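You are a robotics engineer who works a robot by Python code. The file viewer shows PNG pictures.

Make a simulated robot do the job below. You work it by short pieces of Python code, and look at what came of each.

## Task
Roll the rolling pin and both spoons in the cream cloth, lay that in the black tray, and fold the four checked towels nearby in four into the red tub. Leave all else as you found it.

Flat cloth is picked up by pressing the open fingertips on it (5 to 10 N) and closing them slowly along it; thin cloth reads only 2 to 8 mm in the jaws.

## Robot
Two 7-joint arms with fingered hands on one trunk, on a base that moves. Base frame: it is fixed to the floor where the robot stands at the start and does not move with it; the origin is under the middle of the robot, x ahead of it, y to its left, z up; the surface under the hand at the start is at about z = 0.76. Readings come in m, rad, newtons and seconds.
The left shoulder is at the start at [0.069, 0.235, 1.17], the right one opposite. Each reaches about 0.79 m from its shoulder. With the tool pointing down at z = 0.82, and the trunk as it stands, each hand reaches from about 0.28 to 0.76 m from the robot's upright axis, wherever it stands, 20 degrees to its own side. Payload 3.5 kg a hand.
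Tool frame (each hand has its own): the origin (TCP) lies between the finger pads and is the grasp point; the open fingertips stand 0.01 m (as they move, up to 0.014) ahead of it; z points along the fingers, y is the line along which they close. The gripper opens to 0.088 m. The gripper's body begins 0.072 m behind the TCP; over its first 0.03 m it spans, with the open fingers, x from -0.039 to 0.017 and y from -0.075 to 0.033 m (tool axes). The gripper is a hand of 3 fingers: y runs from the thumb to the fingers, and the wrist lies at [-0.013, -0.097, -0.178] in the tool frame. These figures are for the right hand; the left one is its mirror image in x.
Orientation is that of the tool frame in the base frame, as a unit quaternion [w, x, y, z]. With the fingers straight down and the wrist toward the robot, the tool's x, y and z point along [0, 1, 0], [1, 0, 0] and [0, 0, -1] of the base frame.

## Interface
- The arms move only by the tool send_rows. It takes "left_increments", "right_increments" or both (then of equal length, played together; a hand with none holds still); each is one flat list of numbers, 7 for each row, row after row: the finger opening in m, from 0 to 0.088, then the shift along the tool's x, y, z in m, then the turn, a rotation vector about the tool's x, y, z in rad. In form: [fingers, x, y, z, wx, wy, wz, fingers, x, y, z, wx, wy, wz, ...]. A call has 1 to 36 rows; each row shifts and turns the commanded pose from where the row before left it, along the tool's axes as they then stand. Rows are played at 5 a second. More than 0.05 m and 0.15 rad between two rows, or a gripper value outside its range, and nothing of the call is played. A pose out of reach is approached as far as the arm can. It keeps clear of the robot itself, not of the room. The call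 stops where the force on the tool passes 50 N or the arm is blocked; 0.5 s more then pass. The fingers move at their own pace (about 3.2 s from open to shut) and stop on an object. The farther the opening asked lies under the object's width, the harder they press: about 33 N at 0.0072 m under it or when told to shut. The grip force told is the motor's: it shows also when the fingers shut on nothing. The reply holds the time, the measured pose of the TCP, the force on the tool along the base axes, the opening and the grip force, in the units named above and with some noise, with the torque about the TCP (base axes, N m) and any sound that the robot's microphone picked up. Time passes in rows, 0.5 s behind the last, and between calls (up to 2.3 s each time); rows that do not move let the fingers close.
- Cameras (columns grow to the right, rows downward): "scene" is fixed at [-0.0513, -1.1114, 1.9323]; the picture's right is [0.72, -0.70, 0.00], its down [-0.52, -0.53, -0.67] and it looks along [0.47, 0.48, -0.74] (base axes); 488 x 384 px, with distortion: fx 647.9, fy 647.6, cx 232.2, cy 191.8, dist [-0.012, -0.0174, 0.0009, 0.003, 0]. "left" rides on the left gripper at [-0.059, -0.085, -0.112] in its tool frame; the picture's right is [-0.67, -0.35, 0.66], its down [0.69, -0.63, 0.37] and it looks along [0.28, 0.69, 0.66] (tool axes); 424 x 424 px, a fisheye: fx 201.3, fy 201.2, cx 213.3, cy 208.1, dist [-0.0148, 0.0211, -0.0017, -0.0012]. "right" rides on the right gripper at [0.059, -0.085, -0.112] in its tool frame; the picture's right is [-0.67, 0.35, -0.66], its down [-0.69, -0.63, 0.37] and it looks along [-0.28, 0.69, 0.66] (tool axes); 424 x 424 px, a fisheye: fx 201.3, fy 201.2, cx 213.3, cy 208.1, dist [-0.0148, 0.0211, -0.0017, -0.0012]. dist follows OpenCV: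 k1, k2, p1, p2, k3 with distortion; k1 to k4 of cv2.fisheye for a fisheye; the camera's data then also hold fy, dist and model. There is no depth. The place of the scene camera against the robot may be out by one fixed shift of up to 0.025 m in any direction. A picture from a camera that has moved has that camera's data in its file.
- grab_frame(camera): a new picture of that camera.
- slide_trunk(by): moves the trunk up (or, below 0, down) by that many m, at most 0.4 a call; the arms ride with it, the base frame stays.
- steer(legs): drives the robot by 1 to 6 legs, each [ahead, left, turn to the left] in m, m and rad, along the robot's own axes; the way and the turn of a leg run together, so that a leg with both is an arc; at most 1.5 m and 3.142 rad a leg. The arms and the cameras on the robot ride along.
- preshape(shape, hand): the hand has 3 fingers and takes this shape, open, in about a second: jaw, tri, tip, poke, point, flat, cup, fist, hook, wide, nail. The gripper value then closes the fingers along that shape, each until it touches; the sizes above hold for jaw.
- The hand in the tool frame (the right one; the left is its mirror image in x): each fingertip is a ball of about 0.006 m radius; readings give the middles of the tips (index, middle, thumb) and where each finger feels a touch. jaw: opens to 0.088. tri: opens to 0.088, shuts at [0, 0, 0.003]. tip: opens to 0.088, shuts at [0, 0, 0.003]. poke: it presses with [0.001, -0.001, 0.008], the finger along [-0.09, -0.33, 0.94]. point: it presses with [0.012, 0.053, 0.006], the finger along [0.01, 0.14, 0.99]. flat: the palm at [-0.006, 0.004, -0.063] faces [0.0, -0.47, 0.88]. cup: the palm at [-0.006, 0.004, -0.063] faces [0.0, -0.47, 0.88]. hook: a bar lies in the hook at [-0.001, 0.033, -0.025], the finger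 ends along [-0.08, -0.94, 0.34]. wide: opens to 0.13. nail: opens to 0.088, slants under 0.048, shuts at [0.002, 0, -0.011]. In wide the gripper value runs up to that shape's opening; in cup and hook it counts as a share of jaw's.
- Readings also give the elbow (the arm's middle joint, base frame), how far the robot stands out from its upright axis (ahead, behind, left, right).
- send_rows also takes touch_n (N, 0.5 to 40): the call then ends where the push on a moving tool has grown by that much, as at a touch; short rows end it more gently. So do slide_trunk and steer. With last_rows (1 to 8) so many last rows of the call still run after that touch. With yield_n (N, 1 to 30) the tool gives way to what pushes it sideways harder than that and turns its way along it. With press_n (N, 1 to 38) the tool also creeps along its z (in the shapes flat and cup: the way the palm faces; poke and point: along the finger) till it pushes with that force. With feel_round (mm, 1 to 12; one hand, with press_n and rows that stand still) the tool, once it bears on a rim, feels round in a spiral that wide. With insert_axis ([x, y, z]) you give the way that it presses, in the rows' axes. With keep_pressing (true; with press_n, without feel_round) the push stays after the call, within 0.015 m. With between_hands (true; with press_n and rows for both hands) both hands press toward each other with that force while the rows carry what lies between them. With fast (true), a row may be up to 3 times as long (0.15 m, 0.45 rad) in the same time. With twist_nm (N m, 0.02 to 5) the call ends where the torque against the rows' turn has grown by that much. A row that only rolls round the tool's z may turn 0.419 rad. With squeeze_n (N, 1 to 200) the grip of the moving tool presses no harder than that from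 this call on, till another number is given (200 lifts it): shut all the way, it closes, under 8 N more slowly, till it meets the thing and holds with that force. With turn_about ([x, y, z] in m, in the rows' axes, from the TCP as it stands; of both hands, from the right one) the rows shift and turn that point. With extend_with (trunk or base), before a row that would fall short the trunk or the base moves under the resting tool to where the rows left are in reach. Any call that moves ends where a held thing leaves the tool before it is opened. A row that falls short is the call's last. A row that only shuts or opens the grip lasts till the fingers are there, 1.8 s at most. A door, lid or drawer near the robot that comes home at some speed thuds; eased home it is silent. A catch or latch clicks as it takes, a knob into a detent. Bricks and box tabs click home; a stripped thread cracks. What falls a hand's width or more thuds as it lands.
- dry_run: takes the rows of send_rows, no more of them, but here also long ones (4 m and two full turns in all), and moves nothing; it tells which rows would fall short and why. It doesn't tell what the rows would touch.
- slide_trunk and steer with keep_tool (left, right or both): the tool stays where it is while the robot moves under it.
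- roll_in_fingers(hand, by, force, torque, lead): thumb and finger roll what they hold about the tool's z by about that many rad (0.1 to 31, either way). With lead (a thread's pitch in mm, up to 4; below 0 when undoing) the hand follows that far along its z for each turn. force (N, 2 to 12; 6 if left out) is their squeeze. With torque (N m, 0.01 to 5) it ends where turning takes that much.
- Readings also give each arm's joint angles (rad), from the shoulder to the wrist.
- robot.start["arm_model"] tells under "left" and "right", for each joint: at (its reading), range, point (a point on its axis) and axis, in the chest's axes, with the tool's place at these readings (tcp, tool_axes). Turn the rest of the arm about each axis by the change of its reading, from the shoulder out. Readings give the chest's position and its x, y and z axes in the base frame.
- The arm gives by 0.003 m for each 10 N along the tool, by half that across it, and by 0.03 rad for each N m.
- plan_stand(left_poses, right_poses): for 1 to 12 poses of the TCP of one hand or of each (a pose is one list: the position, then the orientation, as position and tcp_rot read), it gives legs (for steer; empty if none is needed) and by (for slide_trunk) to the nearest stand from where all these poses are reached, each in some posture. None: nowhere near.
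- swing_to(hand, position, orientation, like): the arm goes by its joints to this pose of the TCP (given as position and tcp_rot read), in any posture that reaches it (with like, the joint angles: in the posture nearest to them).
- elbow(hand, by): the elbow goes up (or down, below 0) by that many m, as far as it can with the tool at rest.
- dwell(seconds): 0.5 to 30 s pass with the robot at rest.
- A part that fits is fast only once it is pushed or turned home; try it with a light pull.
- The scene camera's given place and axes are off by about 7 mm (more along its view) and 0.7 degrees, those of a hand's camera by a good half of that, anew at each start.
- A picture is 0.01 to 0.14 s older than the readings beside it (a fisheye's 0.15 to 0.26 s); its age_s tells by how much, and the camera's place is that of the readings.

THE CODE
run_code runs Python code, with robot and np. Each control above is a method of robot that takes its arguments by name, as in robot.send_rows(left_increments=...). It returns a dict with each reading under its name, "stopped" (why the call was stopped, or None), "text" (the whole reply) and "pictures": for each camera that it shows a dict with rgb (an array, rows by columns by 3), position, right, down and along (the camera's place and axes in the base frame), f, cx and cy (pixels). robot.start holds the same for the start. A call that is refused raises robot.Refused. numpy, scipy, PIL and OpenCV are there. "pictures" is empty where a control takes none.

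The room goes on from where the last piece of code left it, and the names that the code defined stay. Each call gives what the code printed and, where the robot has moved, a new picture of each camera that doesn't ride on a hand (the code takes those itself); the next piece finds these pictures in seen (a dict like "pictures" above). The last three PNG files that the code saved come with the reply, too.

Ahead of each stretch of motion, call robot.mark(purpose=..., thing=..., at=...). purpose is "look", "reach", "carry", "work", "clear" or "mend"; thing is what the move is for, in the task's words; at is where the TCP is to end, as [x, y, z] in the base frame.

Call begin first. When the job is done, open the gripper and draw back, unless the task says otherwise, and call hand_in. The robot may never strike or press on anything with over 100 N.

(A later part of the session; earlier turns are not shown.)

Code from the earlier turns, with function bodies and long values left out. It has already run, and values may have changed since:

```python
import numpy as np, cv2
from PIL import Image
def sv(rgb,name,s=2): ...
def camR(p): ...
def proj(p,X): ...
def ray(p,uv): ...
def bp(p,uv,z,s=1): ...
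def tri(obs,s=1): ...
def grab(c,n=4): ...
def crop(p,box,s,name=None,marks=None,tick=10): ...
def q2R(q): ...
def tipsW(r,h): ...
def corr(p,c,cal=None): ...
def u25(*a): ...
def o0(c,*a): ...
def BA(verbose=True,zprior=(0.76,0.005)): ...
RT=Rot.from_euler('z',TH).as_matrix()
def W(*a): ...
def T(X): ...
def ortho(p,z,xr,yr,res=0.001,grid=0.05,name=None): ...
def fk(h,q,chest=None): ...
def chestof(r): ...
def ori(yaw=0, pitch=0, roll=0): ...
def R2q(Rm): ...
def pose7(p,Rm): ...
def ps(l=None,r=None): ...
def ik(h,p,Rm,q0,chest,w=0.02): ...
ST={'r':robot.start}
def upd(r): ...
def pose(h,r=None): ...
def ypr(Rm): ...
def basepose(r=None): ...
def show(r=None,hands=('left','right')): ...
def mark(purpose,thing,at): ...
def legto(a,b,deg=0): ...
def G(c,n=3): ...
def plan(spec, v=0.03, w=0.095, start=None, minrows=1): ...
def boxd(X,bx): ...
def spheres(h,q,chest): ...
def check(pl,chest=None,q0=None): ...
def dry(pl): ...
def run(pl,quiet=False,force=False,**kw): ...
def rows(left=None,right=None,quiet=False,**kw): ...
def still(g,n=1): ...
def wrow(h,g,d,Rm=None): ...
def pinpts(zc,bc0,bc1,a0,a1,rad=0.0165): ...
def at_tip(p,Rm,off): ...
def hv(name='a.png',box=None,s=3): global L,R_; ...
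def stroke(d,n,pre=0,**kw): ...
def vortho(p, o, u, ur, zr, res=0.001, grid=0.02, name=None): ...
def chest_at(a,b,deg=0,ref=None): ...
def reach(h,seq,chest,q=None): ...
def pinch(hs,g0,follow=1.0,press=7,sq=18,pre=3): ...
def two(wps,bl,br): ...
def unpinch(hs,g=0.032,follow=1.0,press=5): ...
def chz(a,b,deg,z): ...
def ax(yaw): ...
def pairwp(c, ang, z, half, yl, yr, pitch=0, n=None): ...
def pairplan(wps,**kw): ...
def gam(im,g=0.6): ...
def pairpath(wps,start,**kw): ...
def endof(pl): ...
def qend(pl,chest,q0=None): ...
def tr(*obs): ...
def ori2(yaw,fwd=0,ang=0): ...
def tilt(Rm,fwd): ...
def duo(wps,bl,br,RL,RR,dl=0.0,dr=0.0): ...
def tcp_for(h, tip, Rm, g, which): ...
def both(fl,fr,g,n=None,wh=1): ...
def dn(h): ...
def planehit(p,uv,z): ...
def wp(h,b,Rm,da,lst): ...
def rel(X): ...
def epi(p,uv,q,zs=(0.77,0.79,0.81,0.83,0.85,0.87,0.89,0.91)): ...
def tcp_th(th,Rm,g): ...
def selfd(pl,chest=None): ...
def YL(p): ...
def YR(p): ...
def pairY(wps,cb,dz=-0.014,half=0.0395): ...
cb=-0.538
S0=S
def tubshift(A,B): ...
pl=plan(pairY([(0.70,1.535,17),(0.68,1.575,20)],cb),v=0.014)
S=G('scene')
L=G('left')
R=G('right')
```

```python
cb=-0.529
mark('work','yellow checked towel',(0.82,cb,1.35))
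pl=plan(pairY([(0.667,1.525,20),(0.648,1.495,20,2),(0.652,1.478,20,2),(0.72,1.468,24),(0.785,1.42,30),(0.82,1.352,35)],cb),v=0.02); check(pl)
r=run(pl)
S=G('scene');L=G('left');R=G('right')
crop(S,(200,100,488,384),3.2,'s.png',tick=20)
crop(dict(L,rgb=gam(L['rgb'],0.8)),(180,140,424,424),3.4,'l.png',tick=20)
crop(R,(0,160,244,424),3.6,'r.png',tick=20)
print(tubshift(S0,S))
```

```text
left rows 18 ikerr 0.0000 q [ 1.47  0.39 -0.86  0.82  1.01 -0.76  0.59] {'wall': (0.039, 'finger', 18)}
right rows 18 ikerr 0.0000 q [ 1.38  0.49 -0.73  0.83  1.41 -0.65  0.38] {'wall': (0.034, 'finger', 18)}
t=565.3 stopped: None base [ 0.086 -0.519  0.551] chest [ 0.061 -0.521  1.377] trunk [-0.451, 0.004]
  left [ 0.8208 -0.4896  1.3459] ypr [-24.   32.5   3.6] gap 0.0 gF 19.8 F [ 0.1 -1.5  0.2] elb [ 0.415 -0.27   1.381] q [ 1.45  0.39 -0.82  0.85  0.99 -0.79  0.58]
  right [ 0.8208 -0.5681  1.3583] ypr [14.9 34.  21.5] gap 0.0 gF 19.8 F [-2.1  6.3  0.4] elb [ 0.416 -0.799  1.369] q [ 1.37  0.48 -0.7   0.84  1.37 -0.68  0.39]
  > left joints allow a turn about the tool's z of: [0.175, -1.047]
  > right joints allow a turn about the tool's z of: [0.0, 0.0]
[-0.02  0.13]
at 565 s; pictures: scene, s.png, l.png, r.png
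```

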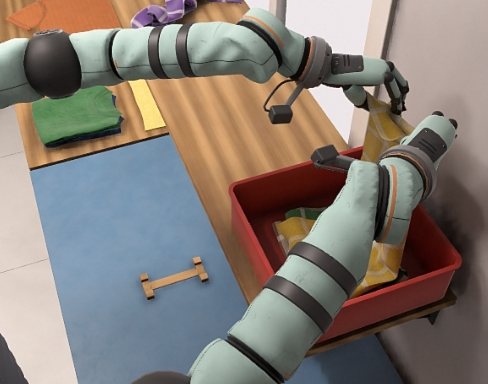

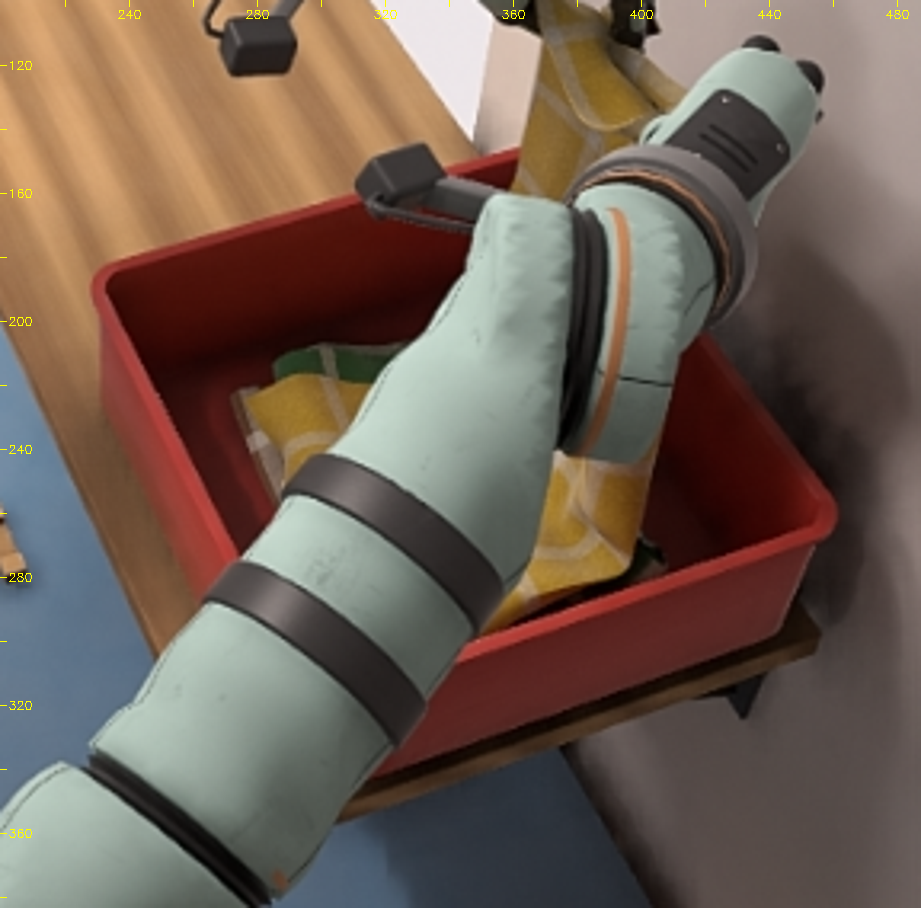

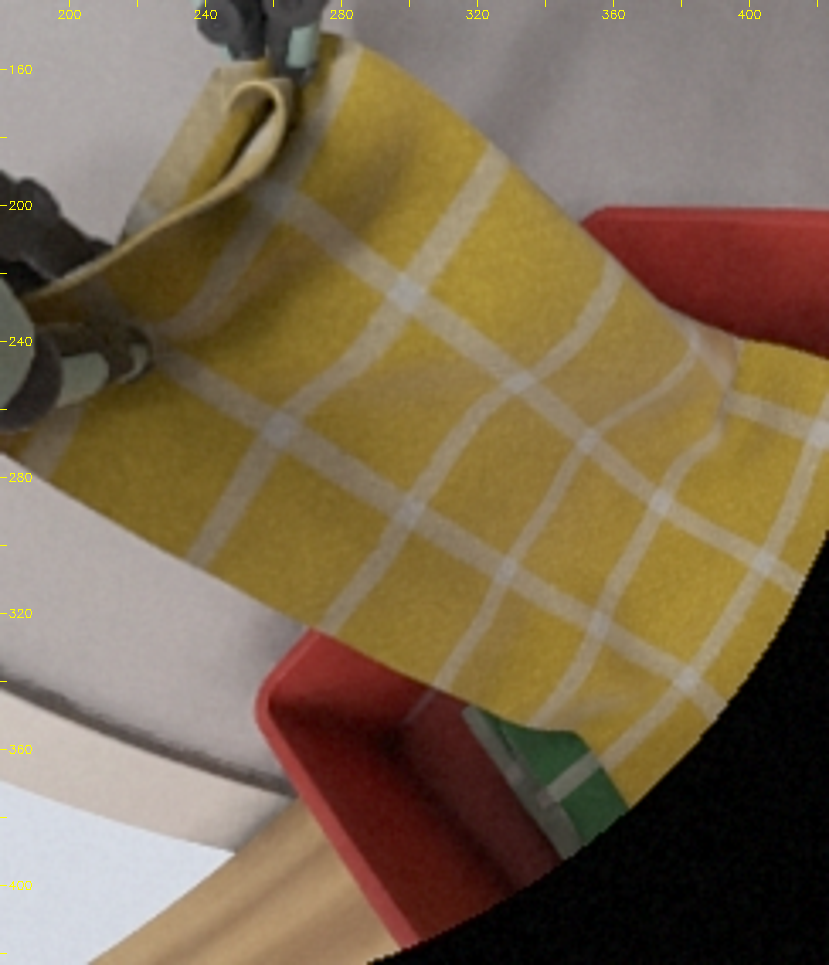

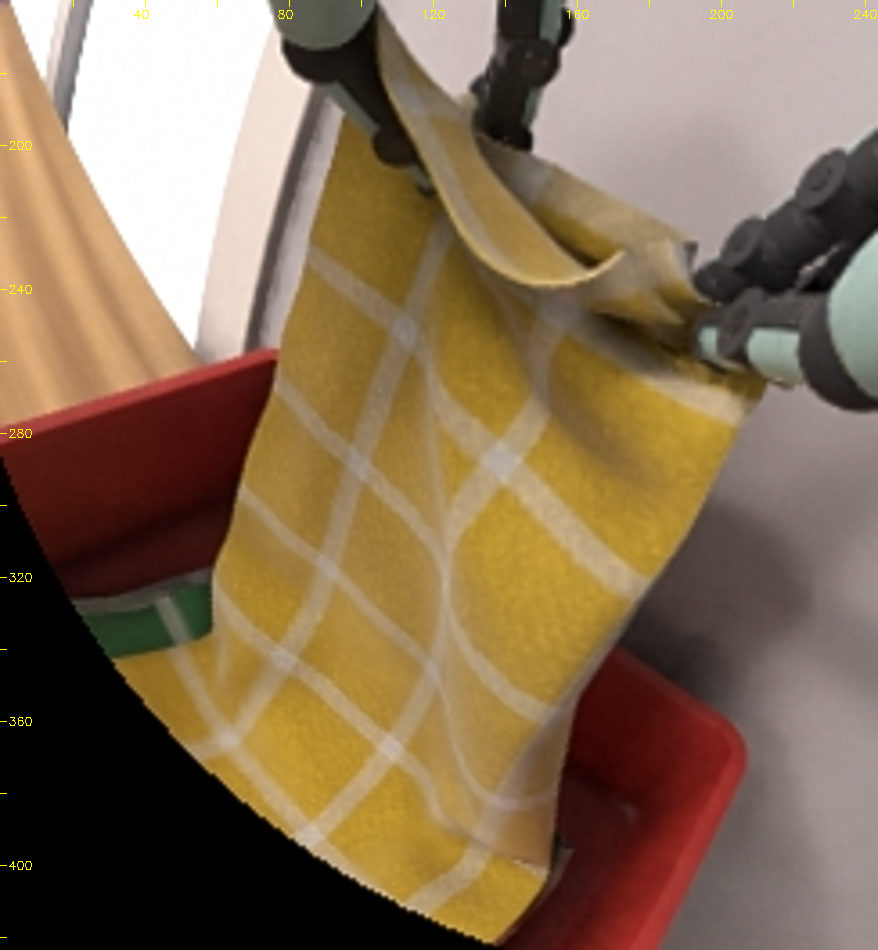

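```python
for nm,a_,b_ in [('s1x6',(262,266),(112,252)),('s1x5',(301,290),(99,289)),('s1x4',(329,307),(91,318)),('s1x3',(356,323),(79,343)),('s1x2',(382,340),(63,366)),('s2x4',(352,270),(120,345)),('s2x3',(374,287),(108,368)),('s2x2',(404,305),(86,392)),('s3x2',(420,267),(115,411))]:
    print(nm,end=' '); tr((L,a_),(R,b_))
print([planehit(S,(275.5,223),z_) for z_ in (1.12,1.135,1.15)], planehit(S,(300,216),1.155))
crop(S,(255,190,335,270),11,'s.png')
```

```text
s1x6 [ 0.8175 -0.4974  1.2996] [array([-0.1, -0.1]), array([-0.1,  0.1])]
s1x5 [ 0.8111 -0.5007  1.2521] [array([-0.4, -0.2]), array([-0.3,  0.3])]
s1x4 [ 0.8067 -0.5038  1.2043] [array([ 0.1, -0.1]), array([-0.1, -0.1])]
s1x3 [ 0.7895 -0.5069  1.1618] [array([ 0.2, -0.1]), array([-0. , -0.1])]
s1x2 [ 0.7619 -0.5083  1.1232] [array([0.8, 0.1]), array([ 0.3, -0.6])]
s2x4 [ 0.8078 -0.5496  1.2054] [array([-0.2, -0.1]), array([-0.2,  0.2])]
s2x3 [ 0.7951 -0.5529  1.1611] [array([0.6, 0. ]), array([ 0.1, -0.6])]
s2x2 [ 0.7576 -0.5539  1.1341] [array([0.6, 0. ]), array([ 0.2, -0.5])]
s3x2 [ 0.7556 -0.5941  1.1555] [array([-1.9, -0.4]), array([-1. ,  1.7])]
[array([ 0.685, -0.445,  1.12 ]), array([ 0.679, -0.456,  1.135]), array([ 0.674, -0.467,  1.15 ])] [ 0.713 -0.471  1.155]
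at 565 s; pictures: s.png
```

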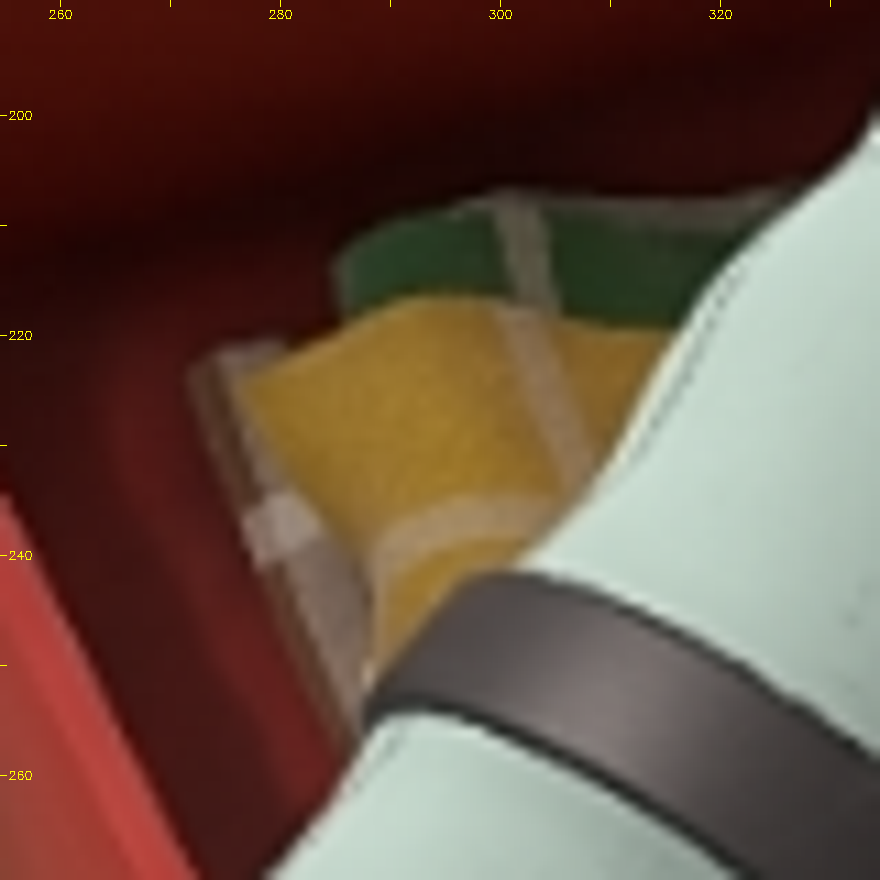

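```python
half=0.0395
def pairY2(wps,cb):
    return {'left':[((a+da/2,cb+half,z+dz/2),YL(t),0)+tuple(x) for a,z,t,da,dz,*x in wps],'right':[((a-da/2,cb-half,z-dz/2),YR(t),0)+tuple(x) for a,z,t,da,dz,*x in wps]}
cb=-0.533
pl=plan(pairY2([(0.836,1.31,38,0,-0.014,3),(0.825,1.285,35,0,-0.014,2),(0.775,1.255,25,0.006,-0.011),(0.73,1.21,15,0.011,-0.006),(0.71,1.172,12,0.013,0,3)],cb),v=0.018); check(pl)
mark('work','yellow checked towel',(0.71,cb,1.172))
r=run(pl)
S=G('scene');L=G('left');R=G('right')
crop(S,(200,100,488,384),3.2,'s.png',tick=20)
crop(dict(L,rgb=gam(L['rgb'],0.7)),(100,80,380,360),3.4,'l.png',tick=20)
crop(dict(R,rgb=gam(R['rgb'],0.8)),(20,100,300,380),3.4,'r.png',tick=20)
print(tubshift(S0,S))
```

```text
left rows 16 ikerr 0.0000 q [ 1.16  0.45 -0.89  1.22  1.09 -1.1   0.9 ] {'wall': (0.026, 'finger', 3), 'tubN': (0.041, 'wrist', 16), 'tubL': (0.043, 'wrist', 16)}
right rows 16 ikerr 0.0000 q [ 0.99  0.6  -0.77  1.35  1.24 -0.9   0.91] {'wall': (0.021, 'finger', 3), 'tubN': (0.021, 'wrist', 16), 'tubR': (0.021, 'wrist', 16)}
t=569.1 stopped: None base [ 0.086 -0.519  0.551] chest [ 0.061 -0.521  1.377] trunk [-0.451, 0.004]
  left [ 0.7165 -0.4924  1.1711] ypr [-20.7  11.4  -5.6] gap 0.0 gF 19.8 F [-0.6 -3.6  1.4] elb [ 0.393 -0.223  1.294] q [ 1.14  0.46 -0.88  1.24  1.08 -1.1   0.9 ]
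  right [ 0.7036 -0.5725  1.1729] ypr [12.3 12.2 27.7] gap 0.0 gF 19.9 F [1.8 8.  0.5] elb [ 0.373 -0.871  1.275] q [ 1.    0.63 -0.81  1.36  1.24 -0.87  0.94]
  > left joints allow a turn about the tool's z of: [1.047, -1.396]
  > right joints allow a turn about the tool's z of: [1.92, -1.222]
[0.1  0.21]
at 569 s; pictures: scene, s.png, l.png, r.png
```

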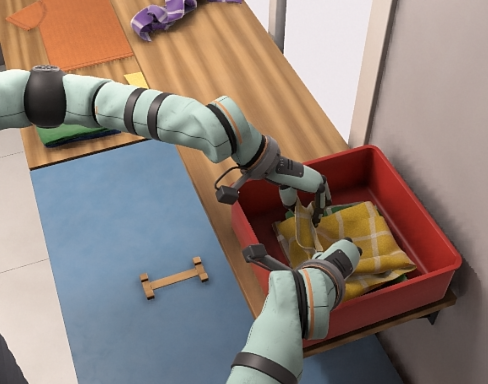

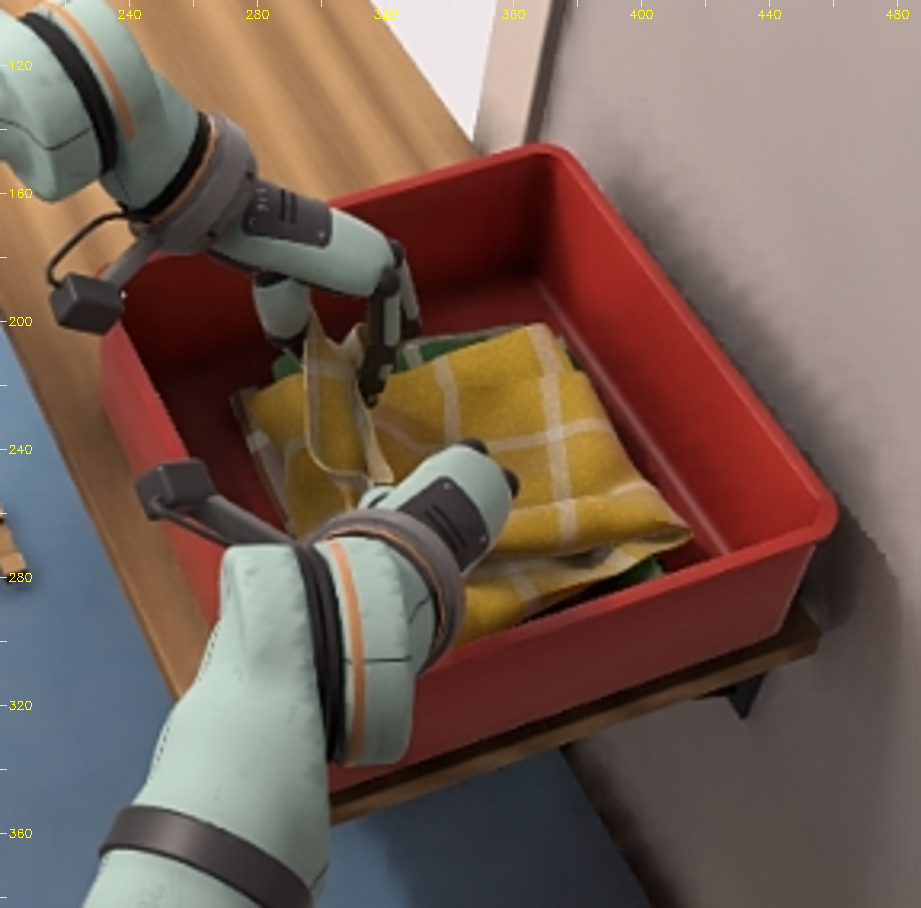

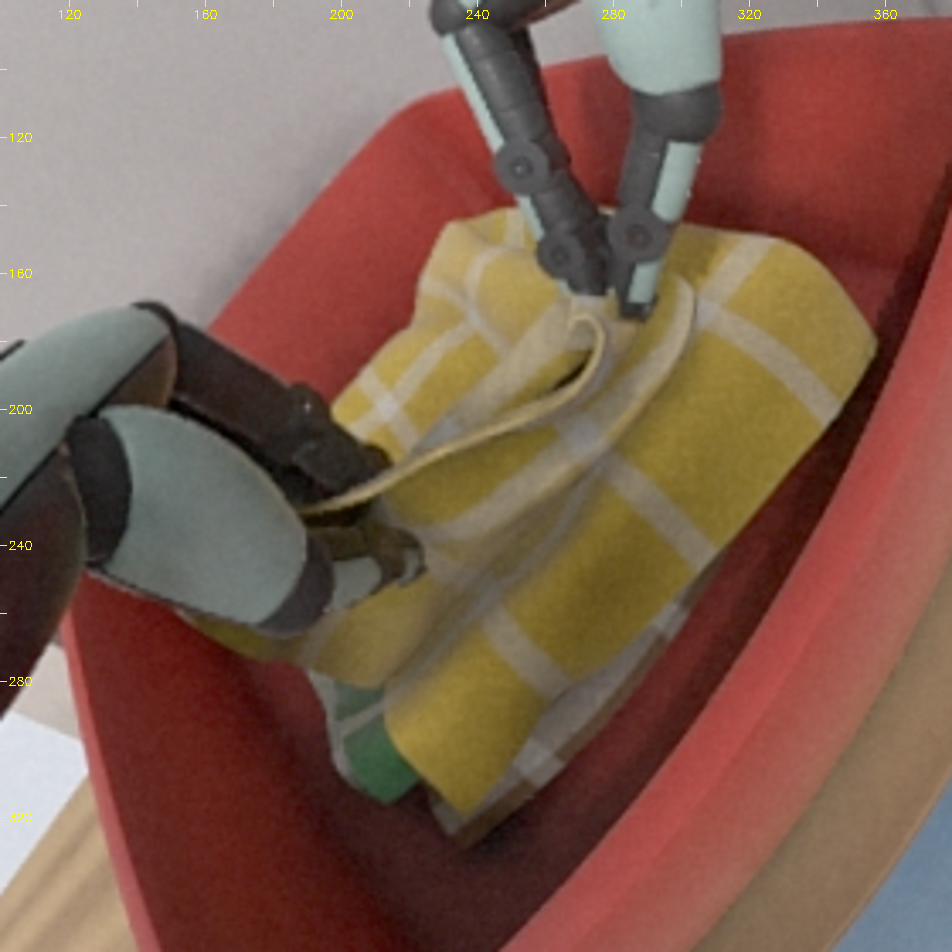

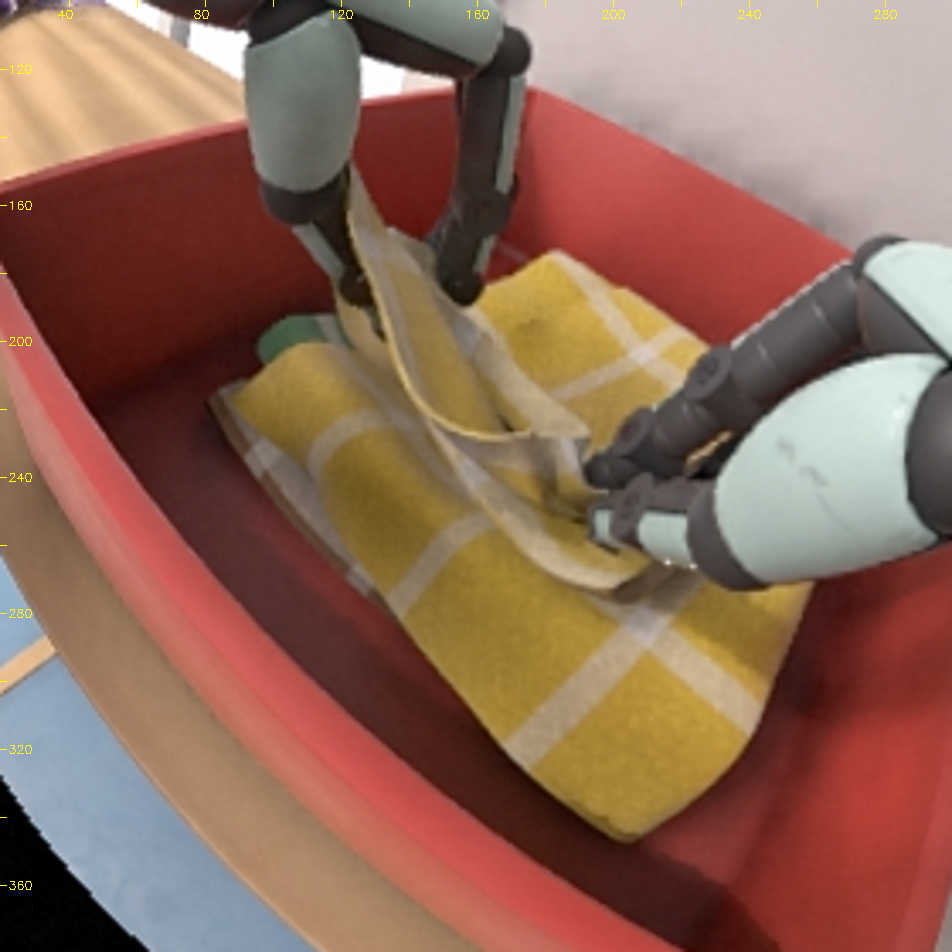

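```python
pL,RLh=pose('left'); pR,RRh=pose('right')
def hy(Rm): v=Rm[:,1].copy(); v[2]=0; return v/np.linalg.norm(v)
spec={}
for h,p,Rm in (('left',pL,RLh),('right',pR,RRh)):
    u=hy(Rm); s=1 if h=='left' else -1
    spec[h]=[(p+[-0.004,-0.002*s,-0.008],Rm,0,2),(p+[-0.004,-0.002*s,-0.008]-0.014*u,Rm,0.032,6),(p+[-0.020,0,0.003]-0.014*u,tilt(Rm,-5),0.032,3),(p+[-0.022,0.004*s,0.04]-0.014*u,tilt(Rm,-5),0.032,2),(p+[-0.05,0.02*s,0.13],tilt(Rm,3),0.032)]
pl=plan(spec,v=0.03)
for h in pl: pl[h]['rows'][2:,0]=0.032
check(pl); selfd(pl)
```

```text
left rows 17 ikerr 0.0000 q [ 1.26  0.65 -0.8   1.59  1.28 -1.43  1.13] {'tubN': (0.031, 'wrist', 6), 'tubL': (0.034, 'wrist', 6)}
right rows 17 ikerr 0.0000 q [ 1.1   0.85 -0.73  1.71  1.37 -1.11  1.21] {'tubN': (0.013, 'wrist', 6), 'tubR': (0.012, 'wrist', 3)}
[(0.047, 'finger', 'finger', 2), (0.048, 'finger', 'finger', 4), (0.051, 'finger', 'finger', 0)] (0.085, 'finger', 'finger', 16)
at 569 s; pictures: none, as the robot has not moved
```

```python
mark('clear','yellow checked towel',(0.66,cb,1.30))
r=run(pl)
S=G('scene');L=G('left');R=G('right')
crop(S,(200,100,488,384),3.2,'s.png',tick=20)
crop(dict(L,rgb=gam(L['rgb'],0.7)),(140,120,400,380),3.6,'l.png',tick=20)
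crop(dict(R,rgb=gam(R['rgb'],0.8)),(40,140,300,400),3.6,'r.png',tick=20)
print(tubshift(S0,S))
```

```text
t=573.7 stopped: None base [ 0.086 -0.519  0.551] chest [ 0.06  -0.521  1.377] trunk [-0.451, 0.004]
  left [ 0.6657 -0.4693  1.3   ] ypr [-20.5  14.   -4.7] gap 0.0343 gF 0.2 F [-1.   0.7 -0.5] elb [ 0.391 -0.174  1.347] q [ 1.24  0.66 -0.78  1.61  1.29 -1.44  1.14]
  right [ 0.652  -0.5919  1.3018] ypr [12.5 14.7 26.8] gap 0.0332 gF 0.0 F [ 0.3  2.  -0.3] elb [ 0.366 -0.919  1.334] q [ 1.1   0.85 -0.73  1.72  1.37 -1.13  1.22]
  > left joints allow a turn about the tool's z of: [1.745, -1.396]
  > right joints allow a turn about the tool's z of: [2.094, -2.094]
[0.07 0.03]
at 574 s; pictures: scene, s.png, l.png, r.png
```

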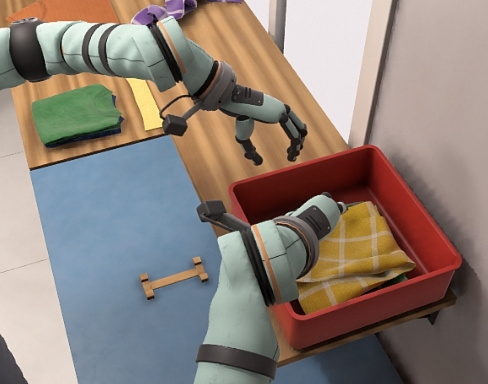

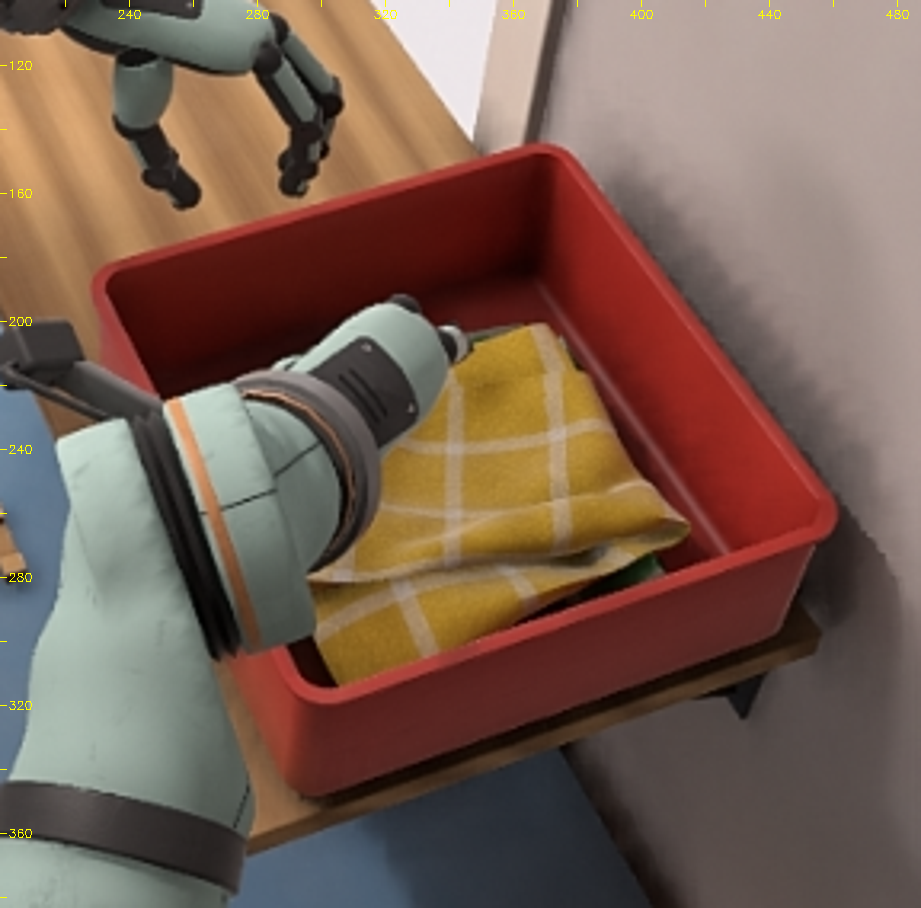

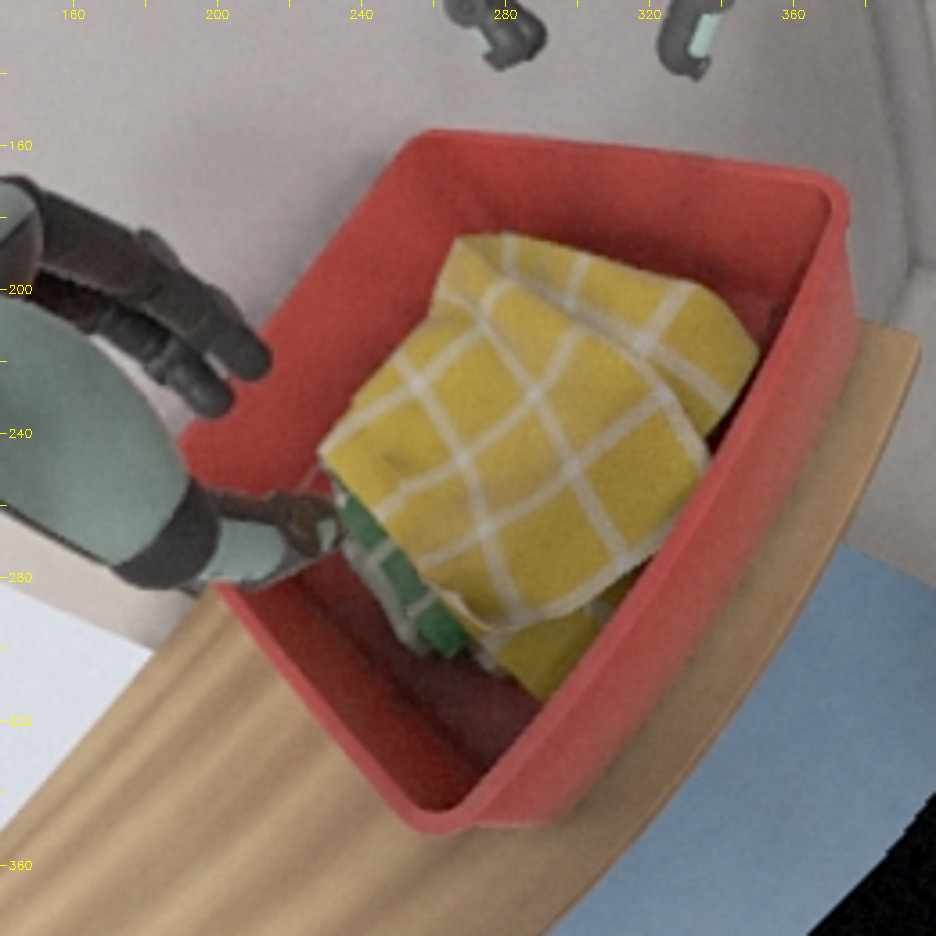

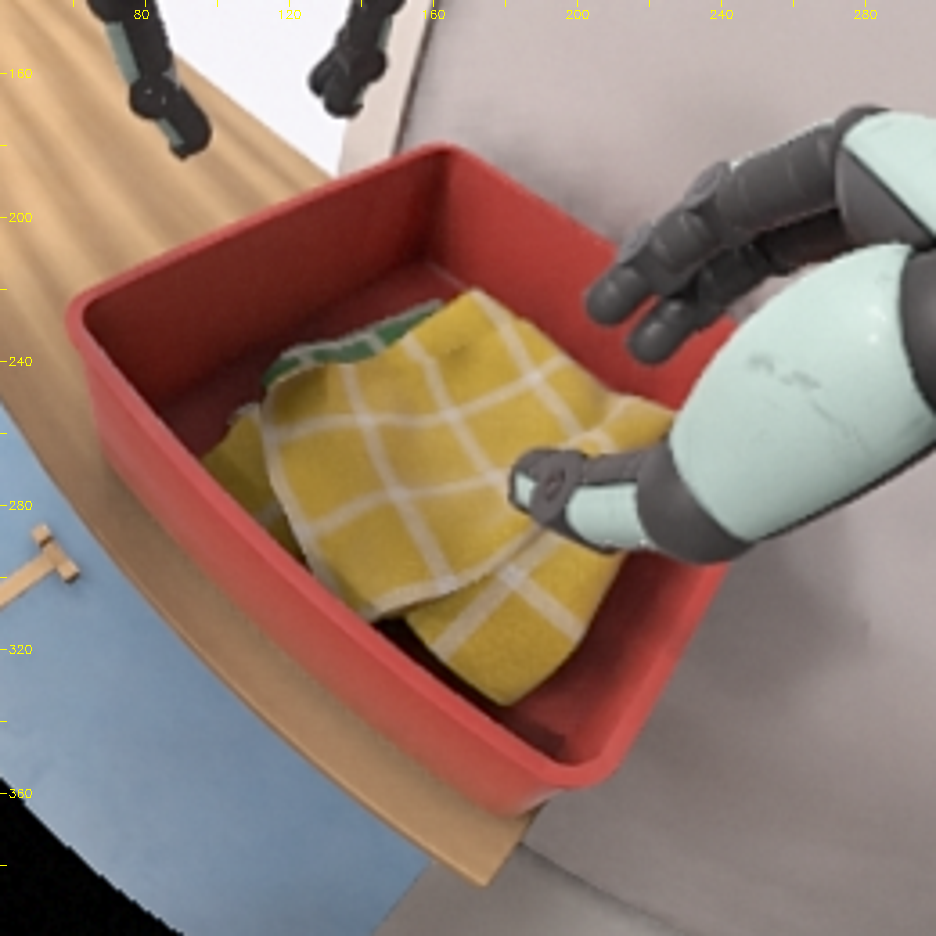

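```python
o2=gam(ortho(L,1.15,(0.60,0.88),(-0.67,-0.39),res=0.0005),0.7)
o3=gam(ortho(R,1.15,(0.60,0.88),(-0.67,-0.39),res=0.0005),0.8)
o1=gam(ortho(S,1.15,(0.60,0.88),(-0.67,-0.39),res=0.0005),0.8)
Image.fromarray(np.hstack([o1,o2,o3])).save('o.png')
for nm,a_,b_ in [('top crease corner',(337,246),(141,311)),('top s2 end',(314,274),(124,288)),('top s1 end',(284,293),(114,259)),('top C',(266,286),(115,247)),('dark corner',(290,313),(96,267)),('bottom crease end',(350,217),(181,335)),('far left',(229,245),(171,221)),('bot s3 x1',(319,216),(182,299))]:
    print(nm,end=' '); tr((L,a_),(R,b_))
```

```text
top crease corner [ 0.6493 -0.5566  1.1409] [array([1.2, 0.7]), array([ 0.9, -1.1])]
top s2 end [ 0.6636 -0.5105  1.126 ] [array([0.8, 0.5]), array([ 0.6, -0.6])]
top s1 end [ 0.6835 -0.4643  1.1323] [array([-0.3, -0. ]), array([-0. ,  0.2])]
top C [ 0.6933 -0.4589  1.1569] [array([3.1, 1.7]), array([ 1.7, -2.6])]
dark corner [ 0.6604 -0.4468  1.1142] [array([1.5, 1. ]), array([ 1. , -1.2])]
bottom crease end [ 0.669  -0.6182  1.1112] [array([0.2, 0.2]), array([ 0.3, -0.2])]
far left [ 0.8274 -0.4699  1.1461] [array([0.8, 0.7]), array([ 0.6, -0.8])]
bot s3 x1 [ 0.7027 -0.5871  1.1432] [array([-0.1,  0.1]), array([0. , 0.1])]
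at 574 s; pictures: o.png
```

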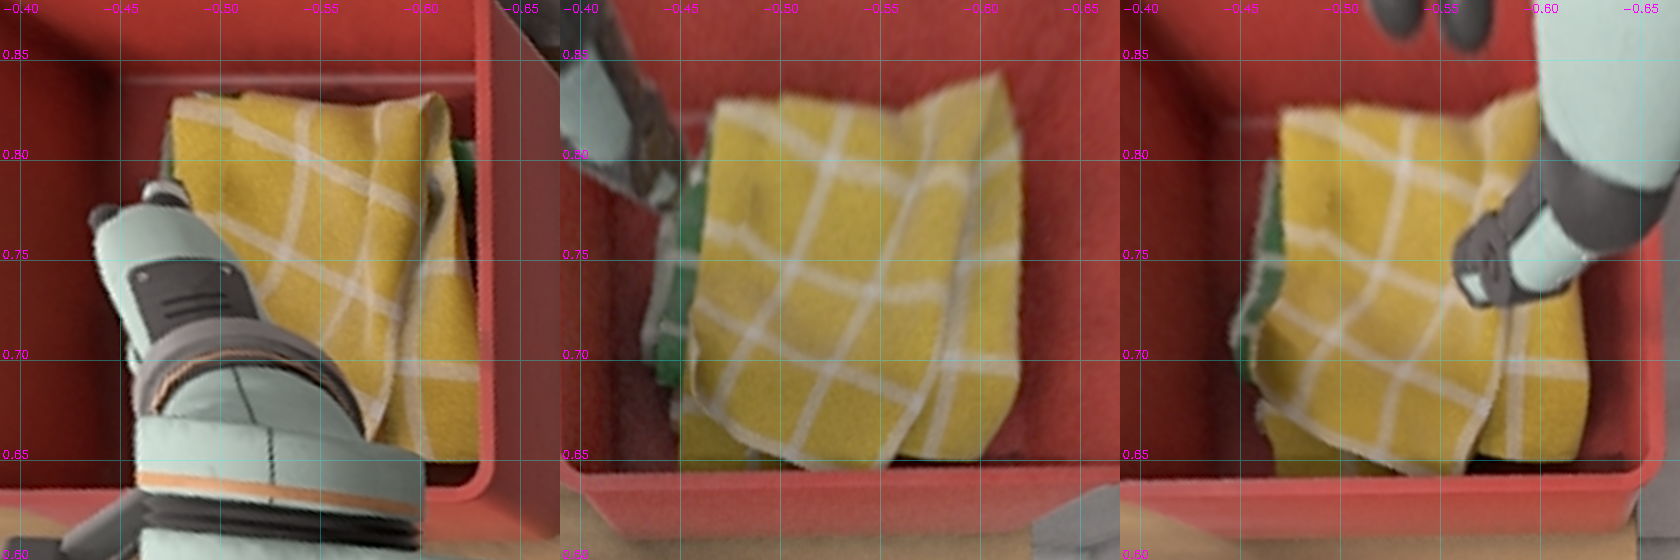

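```python
L=G('left',6);R=G('right',6)
crop(dict(L,rgb=gam(L['rgb'],0.6)),(240,255,330,330),11,'l.png')
crop(dict(R,rgb=gam(R['rgb'],0.7)),(85,220,165,300),12,'r.png')
```

```text
at 574 s; pictures: l.png, r.png
```

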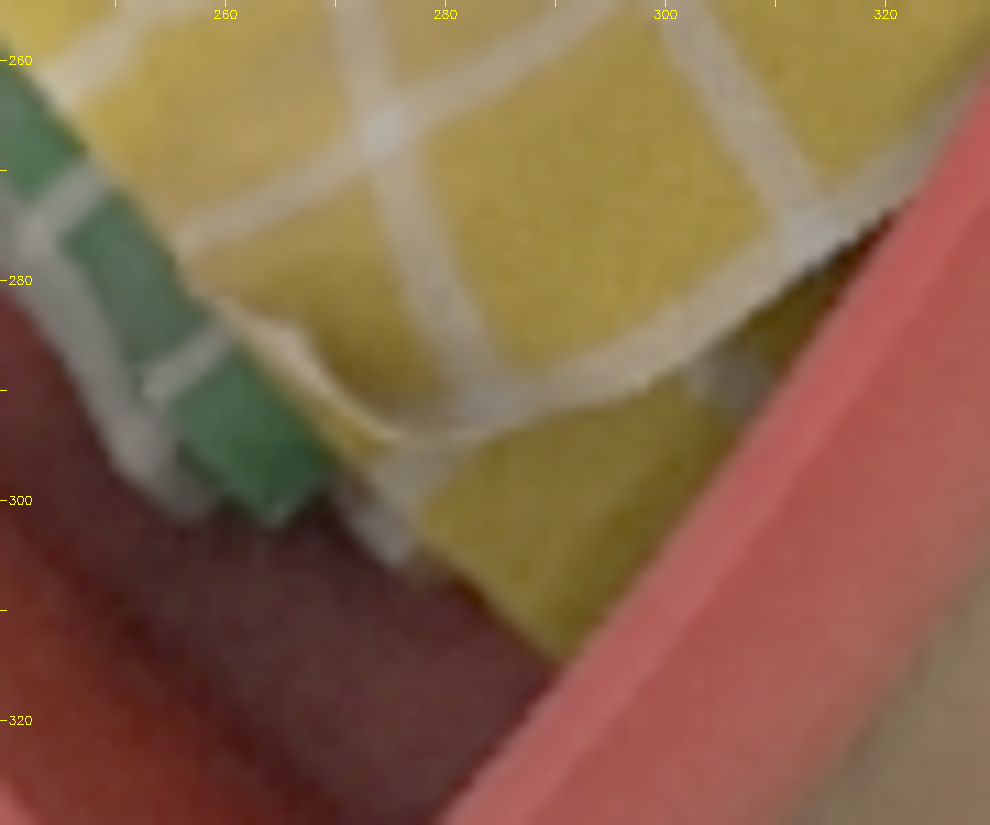

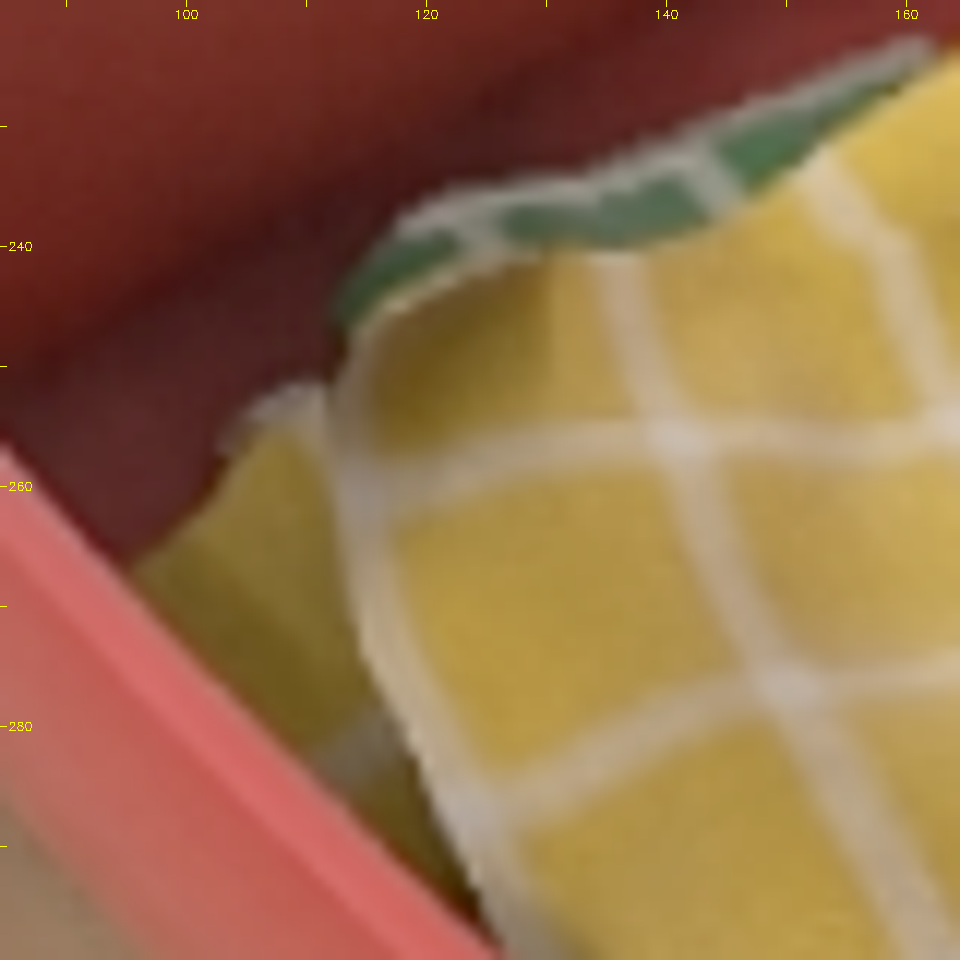

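```python
for nm,a_,b_ in [('tip',(266,284),(116,246)),('tip2',(266,284),(119,244)),('base near',(276,294),(113,255)),('base far',(257,280),(130,241)),('7th edge',(255,277),(135,240)),('s5x7',(274,267),(141,256)),('s5 end',(284,292),(114,260)),('D 7th edge',(275,300),(109,253)),('D edge',(289,313),(96,267))]:
    print(nm,end=' '); tr((L,a_),(R,b_))
for yw,ft,ro in ((-50,20,15),(-50,30,15),(-40,25,15),(-60,30,20)):
    Rm=tilt(ori(yw,0,ro),ft); print(yw,ft,ro,np.round(Rm[:,1],2),np.round(Rm[:,2],2),end=' ')
    reach('right',[((0.70,-0.468,1.142),Rm)],chestof(ST['r']),q=np.array(ST['r']['right_joint angles']))
```

```text
tip [ 0.693  -0.4612  1.1611] [array([2.9, 1.6]), array([ 1.6, -2.4])]
tip2 [ 0.6985 -0.4603  1.1577] [array([1.1, 0.8]), array([ 0.8, -0.9])]
base near [ 0.69   -0.4565  1.1329] [array([1.2, 0.8]), array([ 0.8, -1. ])]
base far [ 0.7307 -0.4545  1.1381] [array([0.9, 0.7]), array([ 0.7, -0.8])]
7th edge [ 0.7426 -0.4554  1.1329] [array([0.6, 0.5]), array([ 0.5, -0.5])]
s5x7 [ 0.7271 -0.4863  1.1296] [array([0.5, 0.4]), array([ 0.4, -0.4])]
s5 end [ 0.6832 -0.4656  1.1325] [array([0.4, 0.3]), array([ 0.3, -0.3])]
D 7th edge [ 0.687  -0.4486  1.1311] [array([0.6, 0.5]), array([ 0.5, -0.5])]
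D edge [ 0.6615 -0.4459  1.1131] [array([1.9, 1.2]), array([ 1.2, -1.5])]
-50 20 15 [ 0.6  -0.77  0.22] [ 0.52  0.17 -0.84] right [ 0.7   -0.468  1.142] [-52.  13.  31.] err 0.000 0.00 q [ 1.18 -0.01 -0.97  0.95  0.54 -1.81  2.68] elb [ 0.38 -0.67  1.27] wr [ 0.54 -0.43  1.26]
-50 30 15 [ 0.56 -0.77  0.32] [ 0.65  0.17 -0.74] right [ 0.7   -0.468  1.142] [-54.  19.  39.] err 0.000 0.00 q [ 1.1  -0.01 -0.99  1.01  0.31 -1.78  2.77] elb [ 0.37 -0.68  1.25] wr [ 0.52 -0.43  1.23]
-40 25 15 [ 0.69 -0.64  0.32] [ 0.56  0.2  -0.81] right [ 0.7   -0.468  1.142] [-43.  19.  32.] err 0.000 0.00 q [ 1.1   0.06 -0.99  1.1   0.37 -1.7   2.53] elb [ 0.38 -0.7   1.25] wr [ 0.53 -0.45  1.25]
-60 30 20 [ 0.43 -0.87  0.25] [ 0.73  0.17 -0.67] right [ 0.7   -0.468  1.142] [-63.  14.  47.] err 0.000 0.00 q [ 1.08 -0.08 -0.93  0.94  0.23 -1.82  2.95] elb [ 0.36 -0.66  1.24] wr [ 0.52 -0.42  1.23]
at 574 s; pictures: none, as the robot has not moved
```

```python
for yw,ft,ro in ((-50,0,15),(-50,5,20),(-45,5,10),(-55,0,25)):
    Rm=tilt(ori(yw,0,ro),ft); Pc=np.array([0.703,-0.459,1.142])
    q,ep,er=ik('right',W(Pc),RT@Rm,np.array(ST['r']['right_joint angles']),chestof(ST['r']))
    pts={'thumbtip':[0,-0.017,0.002],'thumbmid':[0,-0.032,-0.03],'thumbbase':[0,-0.045,-0.06],'body':[-0.01,-0.075,-0.072],'body2':[0.017,-0.075,-0.072],'cam':[0.059,-0.085,-0.112],'wrist':[-0.013,-0.097,-0.178]}
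    print(yw,ft,ro,round(ep,4),np.round(q,2),{k:np.round(Pc+Rm@v,3).tolist() for k,v in pts.items()})
```

```text
-50 0 15 0.0001 [ 1.48 -0.14 -1.04  0.42  1.03 -1.64  2.36] {'thumbtip': [0.692, -0.446, 1.14], 'thumbmid': [0.676, -0.439, 1.171], 'thumbbase': [0.662, -0.435, 1.2], 'body': [0.633, -0.42, 1.209], 'body2': [0.653, -0.403, 1.216], 'cam': [0.67, -0.376, 1.265], 'wrist': [0.596, -0.422, 1.311]}
-50 5 20 0.0 [ 1.32 -0.02 -1.    0.79  0.84 -1.74  2.57] {'thumbtip': [0.693, -0.446, 1.139], 'thumbmid': [0.672, -0.441, 1.168], 'thumbbase': [0.654, -0.438, 1.194], 'body': [0.623, -0.423, 1.2], 'body2': [0.642, -0.407, 1.21], 'cam': [0.651, -0.383, 1.263], 'wrist': [0.571, -0.432, 1.294]}
-45 5 10 0.0001 [ 1.44 -0.11 -1.05  0.52  0.98 -1.67  2.32] {'thumbtip': [0.691, -0.447, 1.139], 'thumbmid': [0.674, -0.44, 1.169], 'thumbbase': [0.659, -0.435, 1.197], 'body': [0.628, -0.422, 1.205], 'body2': [0.647, -0.403, 1.211], 'cam': [0.66, -0.372, 1.259], 'wrist': [0.589, -0.421, 1.306]}
-55 0 25 0.0 [ 1.34 -0.04 -0.99  0.73  0.89 -1.75  2.65] {'thumbtip': [0.694, -0.445, 1.14], 'thumbmid': [0.674, -0.44, 1.169], 'thumbbase': [0.656, -0.437, 1.196], 'body': [0.628, -0.42, 1.203], 'body2': [0.648, -0.406, 1.214], 'cam': [0.659, -0.386, 1.268], 'wrist': [0.576, -0.429, 1.298]}
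at 574 s; pictures: none, as the robot has not moved
```

```python
RC=tilt(ori(-48,0,15),2); Pc=np.array([0.703,-0.459,1.142])
pl=plan({'right':[((0.67,-0.53,1.28),tilt(ori(-15,0,22),10),0.028),(Pc+[-0.004,-0.004,0.045],RC,0.024)],
         'left':[((0.57,-0.33,1.32),ori(-20,25,-5),0.04),((0.47,-0.22,1.27),ori(-20,35,-5),0.04)]},v=0.04,w=0.12)
check(pl); selfd(pl)
mark('mend','yellow checked towel',Pc)
r=run(pl)
S=G('scene');R=G('right')
crop(dict(R,rgb=gam(R['rgb'],0.7)),(110,170,270,330),6,'r.png',marks=[proj(R,W(x)) for x in [(0.6985,-0.4603,1.1577),(0.69,-0.4565,1.1329),(0.7307,-0.4545,1.1381)]])
crop(S,(200,100,488,384),3.2,'s.png',tick=20)
```

```text
right rows 10 ikerr 0.0000 q [ 1.44 -0.01 -0.96  0.73  1.04 -1.87  2.46] {}
left rows 10 ikerr 0.0000 q [-0.17  1.06  0.34  2.41  1.34 -0.92  0.53] {}
[(0.093, 'finger', 'finger', 0), (0.111, 'cam', 'cam', 2), (0.126, 'finger', 'cam', 6)] (0.165, 'finger', 'wrist', 10)
t=577.0 stopped: None base [ 0.086 -0.519  0.551] chest [ 0.059 -0.518  1.376] trunk [-0.451, 0.004]
  right [ 0.6999 -0.4622  1.1868] ypr [-48.    1.3  16.6] gap 0.0248 gF 0.0 F [-0.2  0.1 -0.7] elb [ 0.399 -0.652  1.346] q [ 1.46  0.01 -1.01  0.75  1.1  -1.86  2.48]
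  left [ 0.471  -0.2202  1.2688] ypr [-20.2  35.1  -4.8] gap 0.04 gF 0.1 F [0.4 2.  0. ] elb [0.067 0.02  1.343] q [-0.36  1.43  0.32  2.4   1.04 -0.52  0.79]
  > left joints allow a turn about the tool's z of: [0.175, -0.349]
  > right joints allow a turn about the tool's z of: [0.175, -1.571]
at 577 s; pictures: scene, r.png, s.png
```

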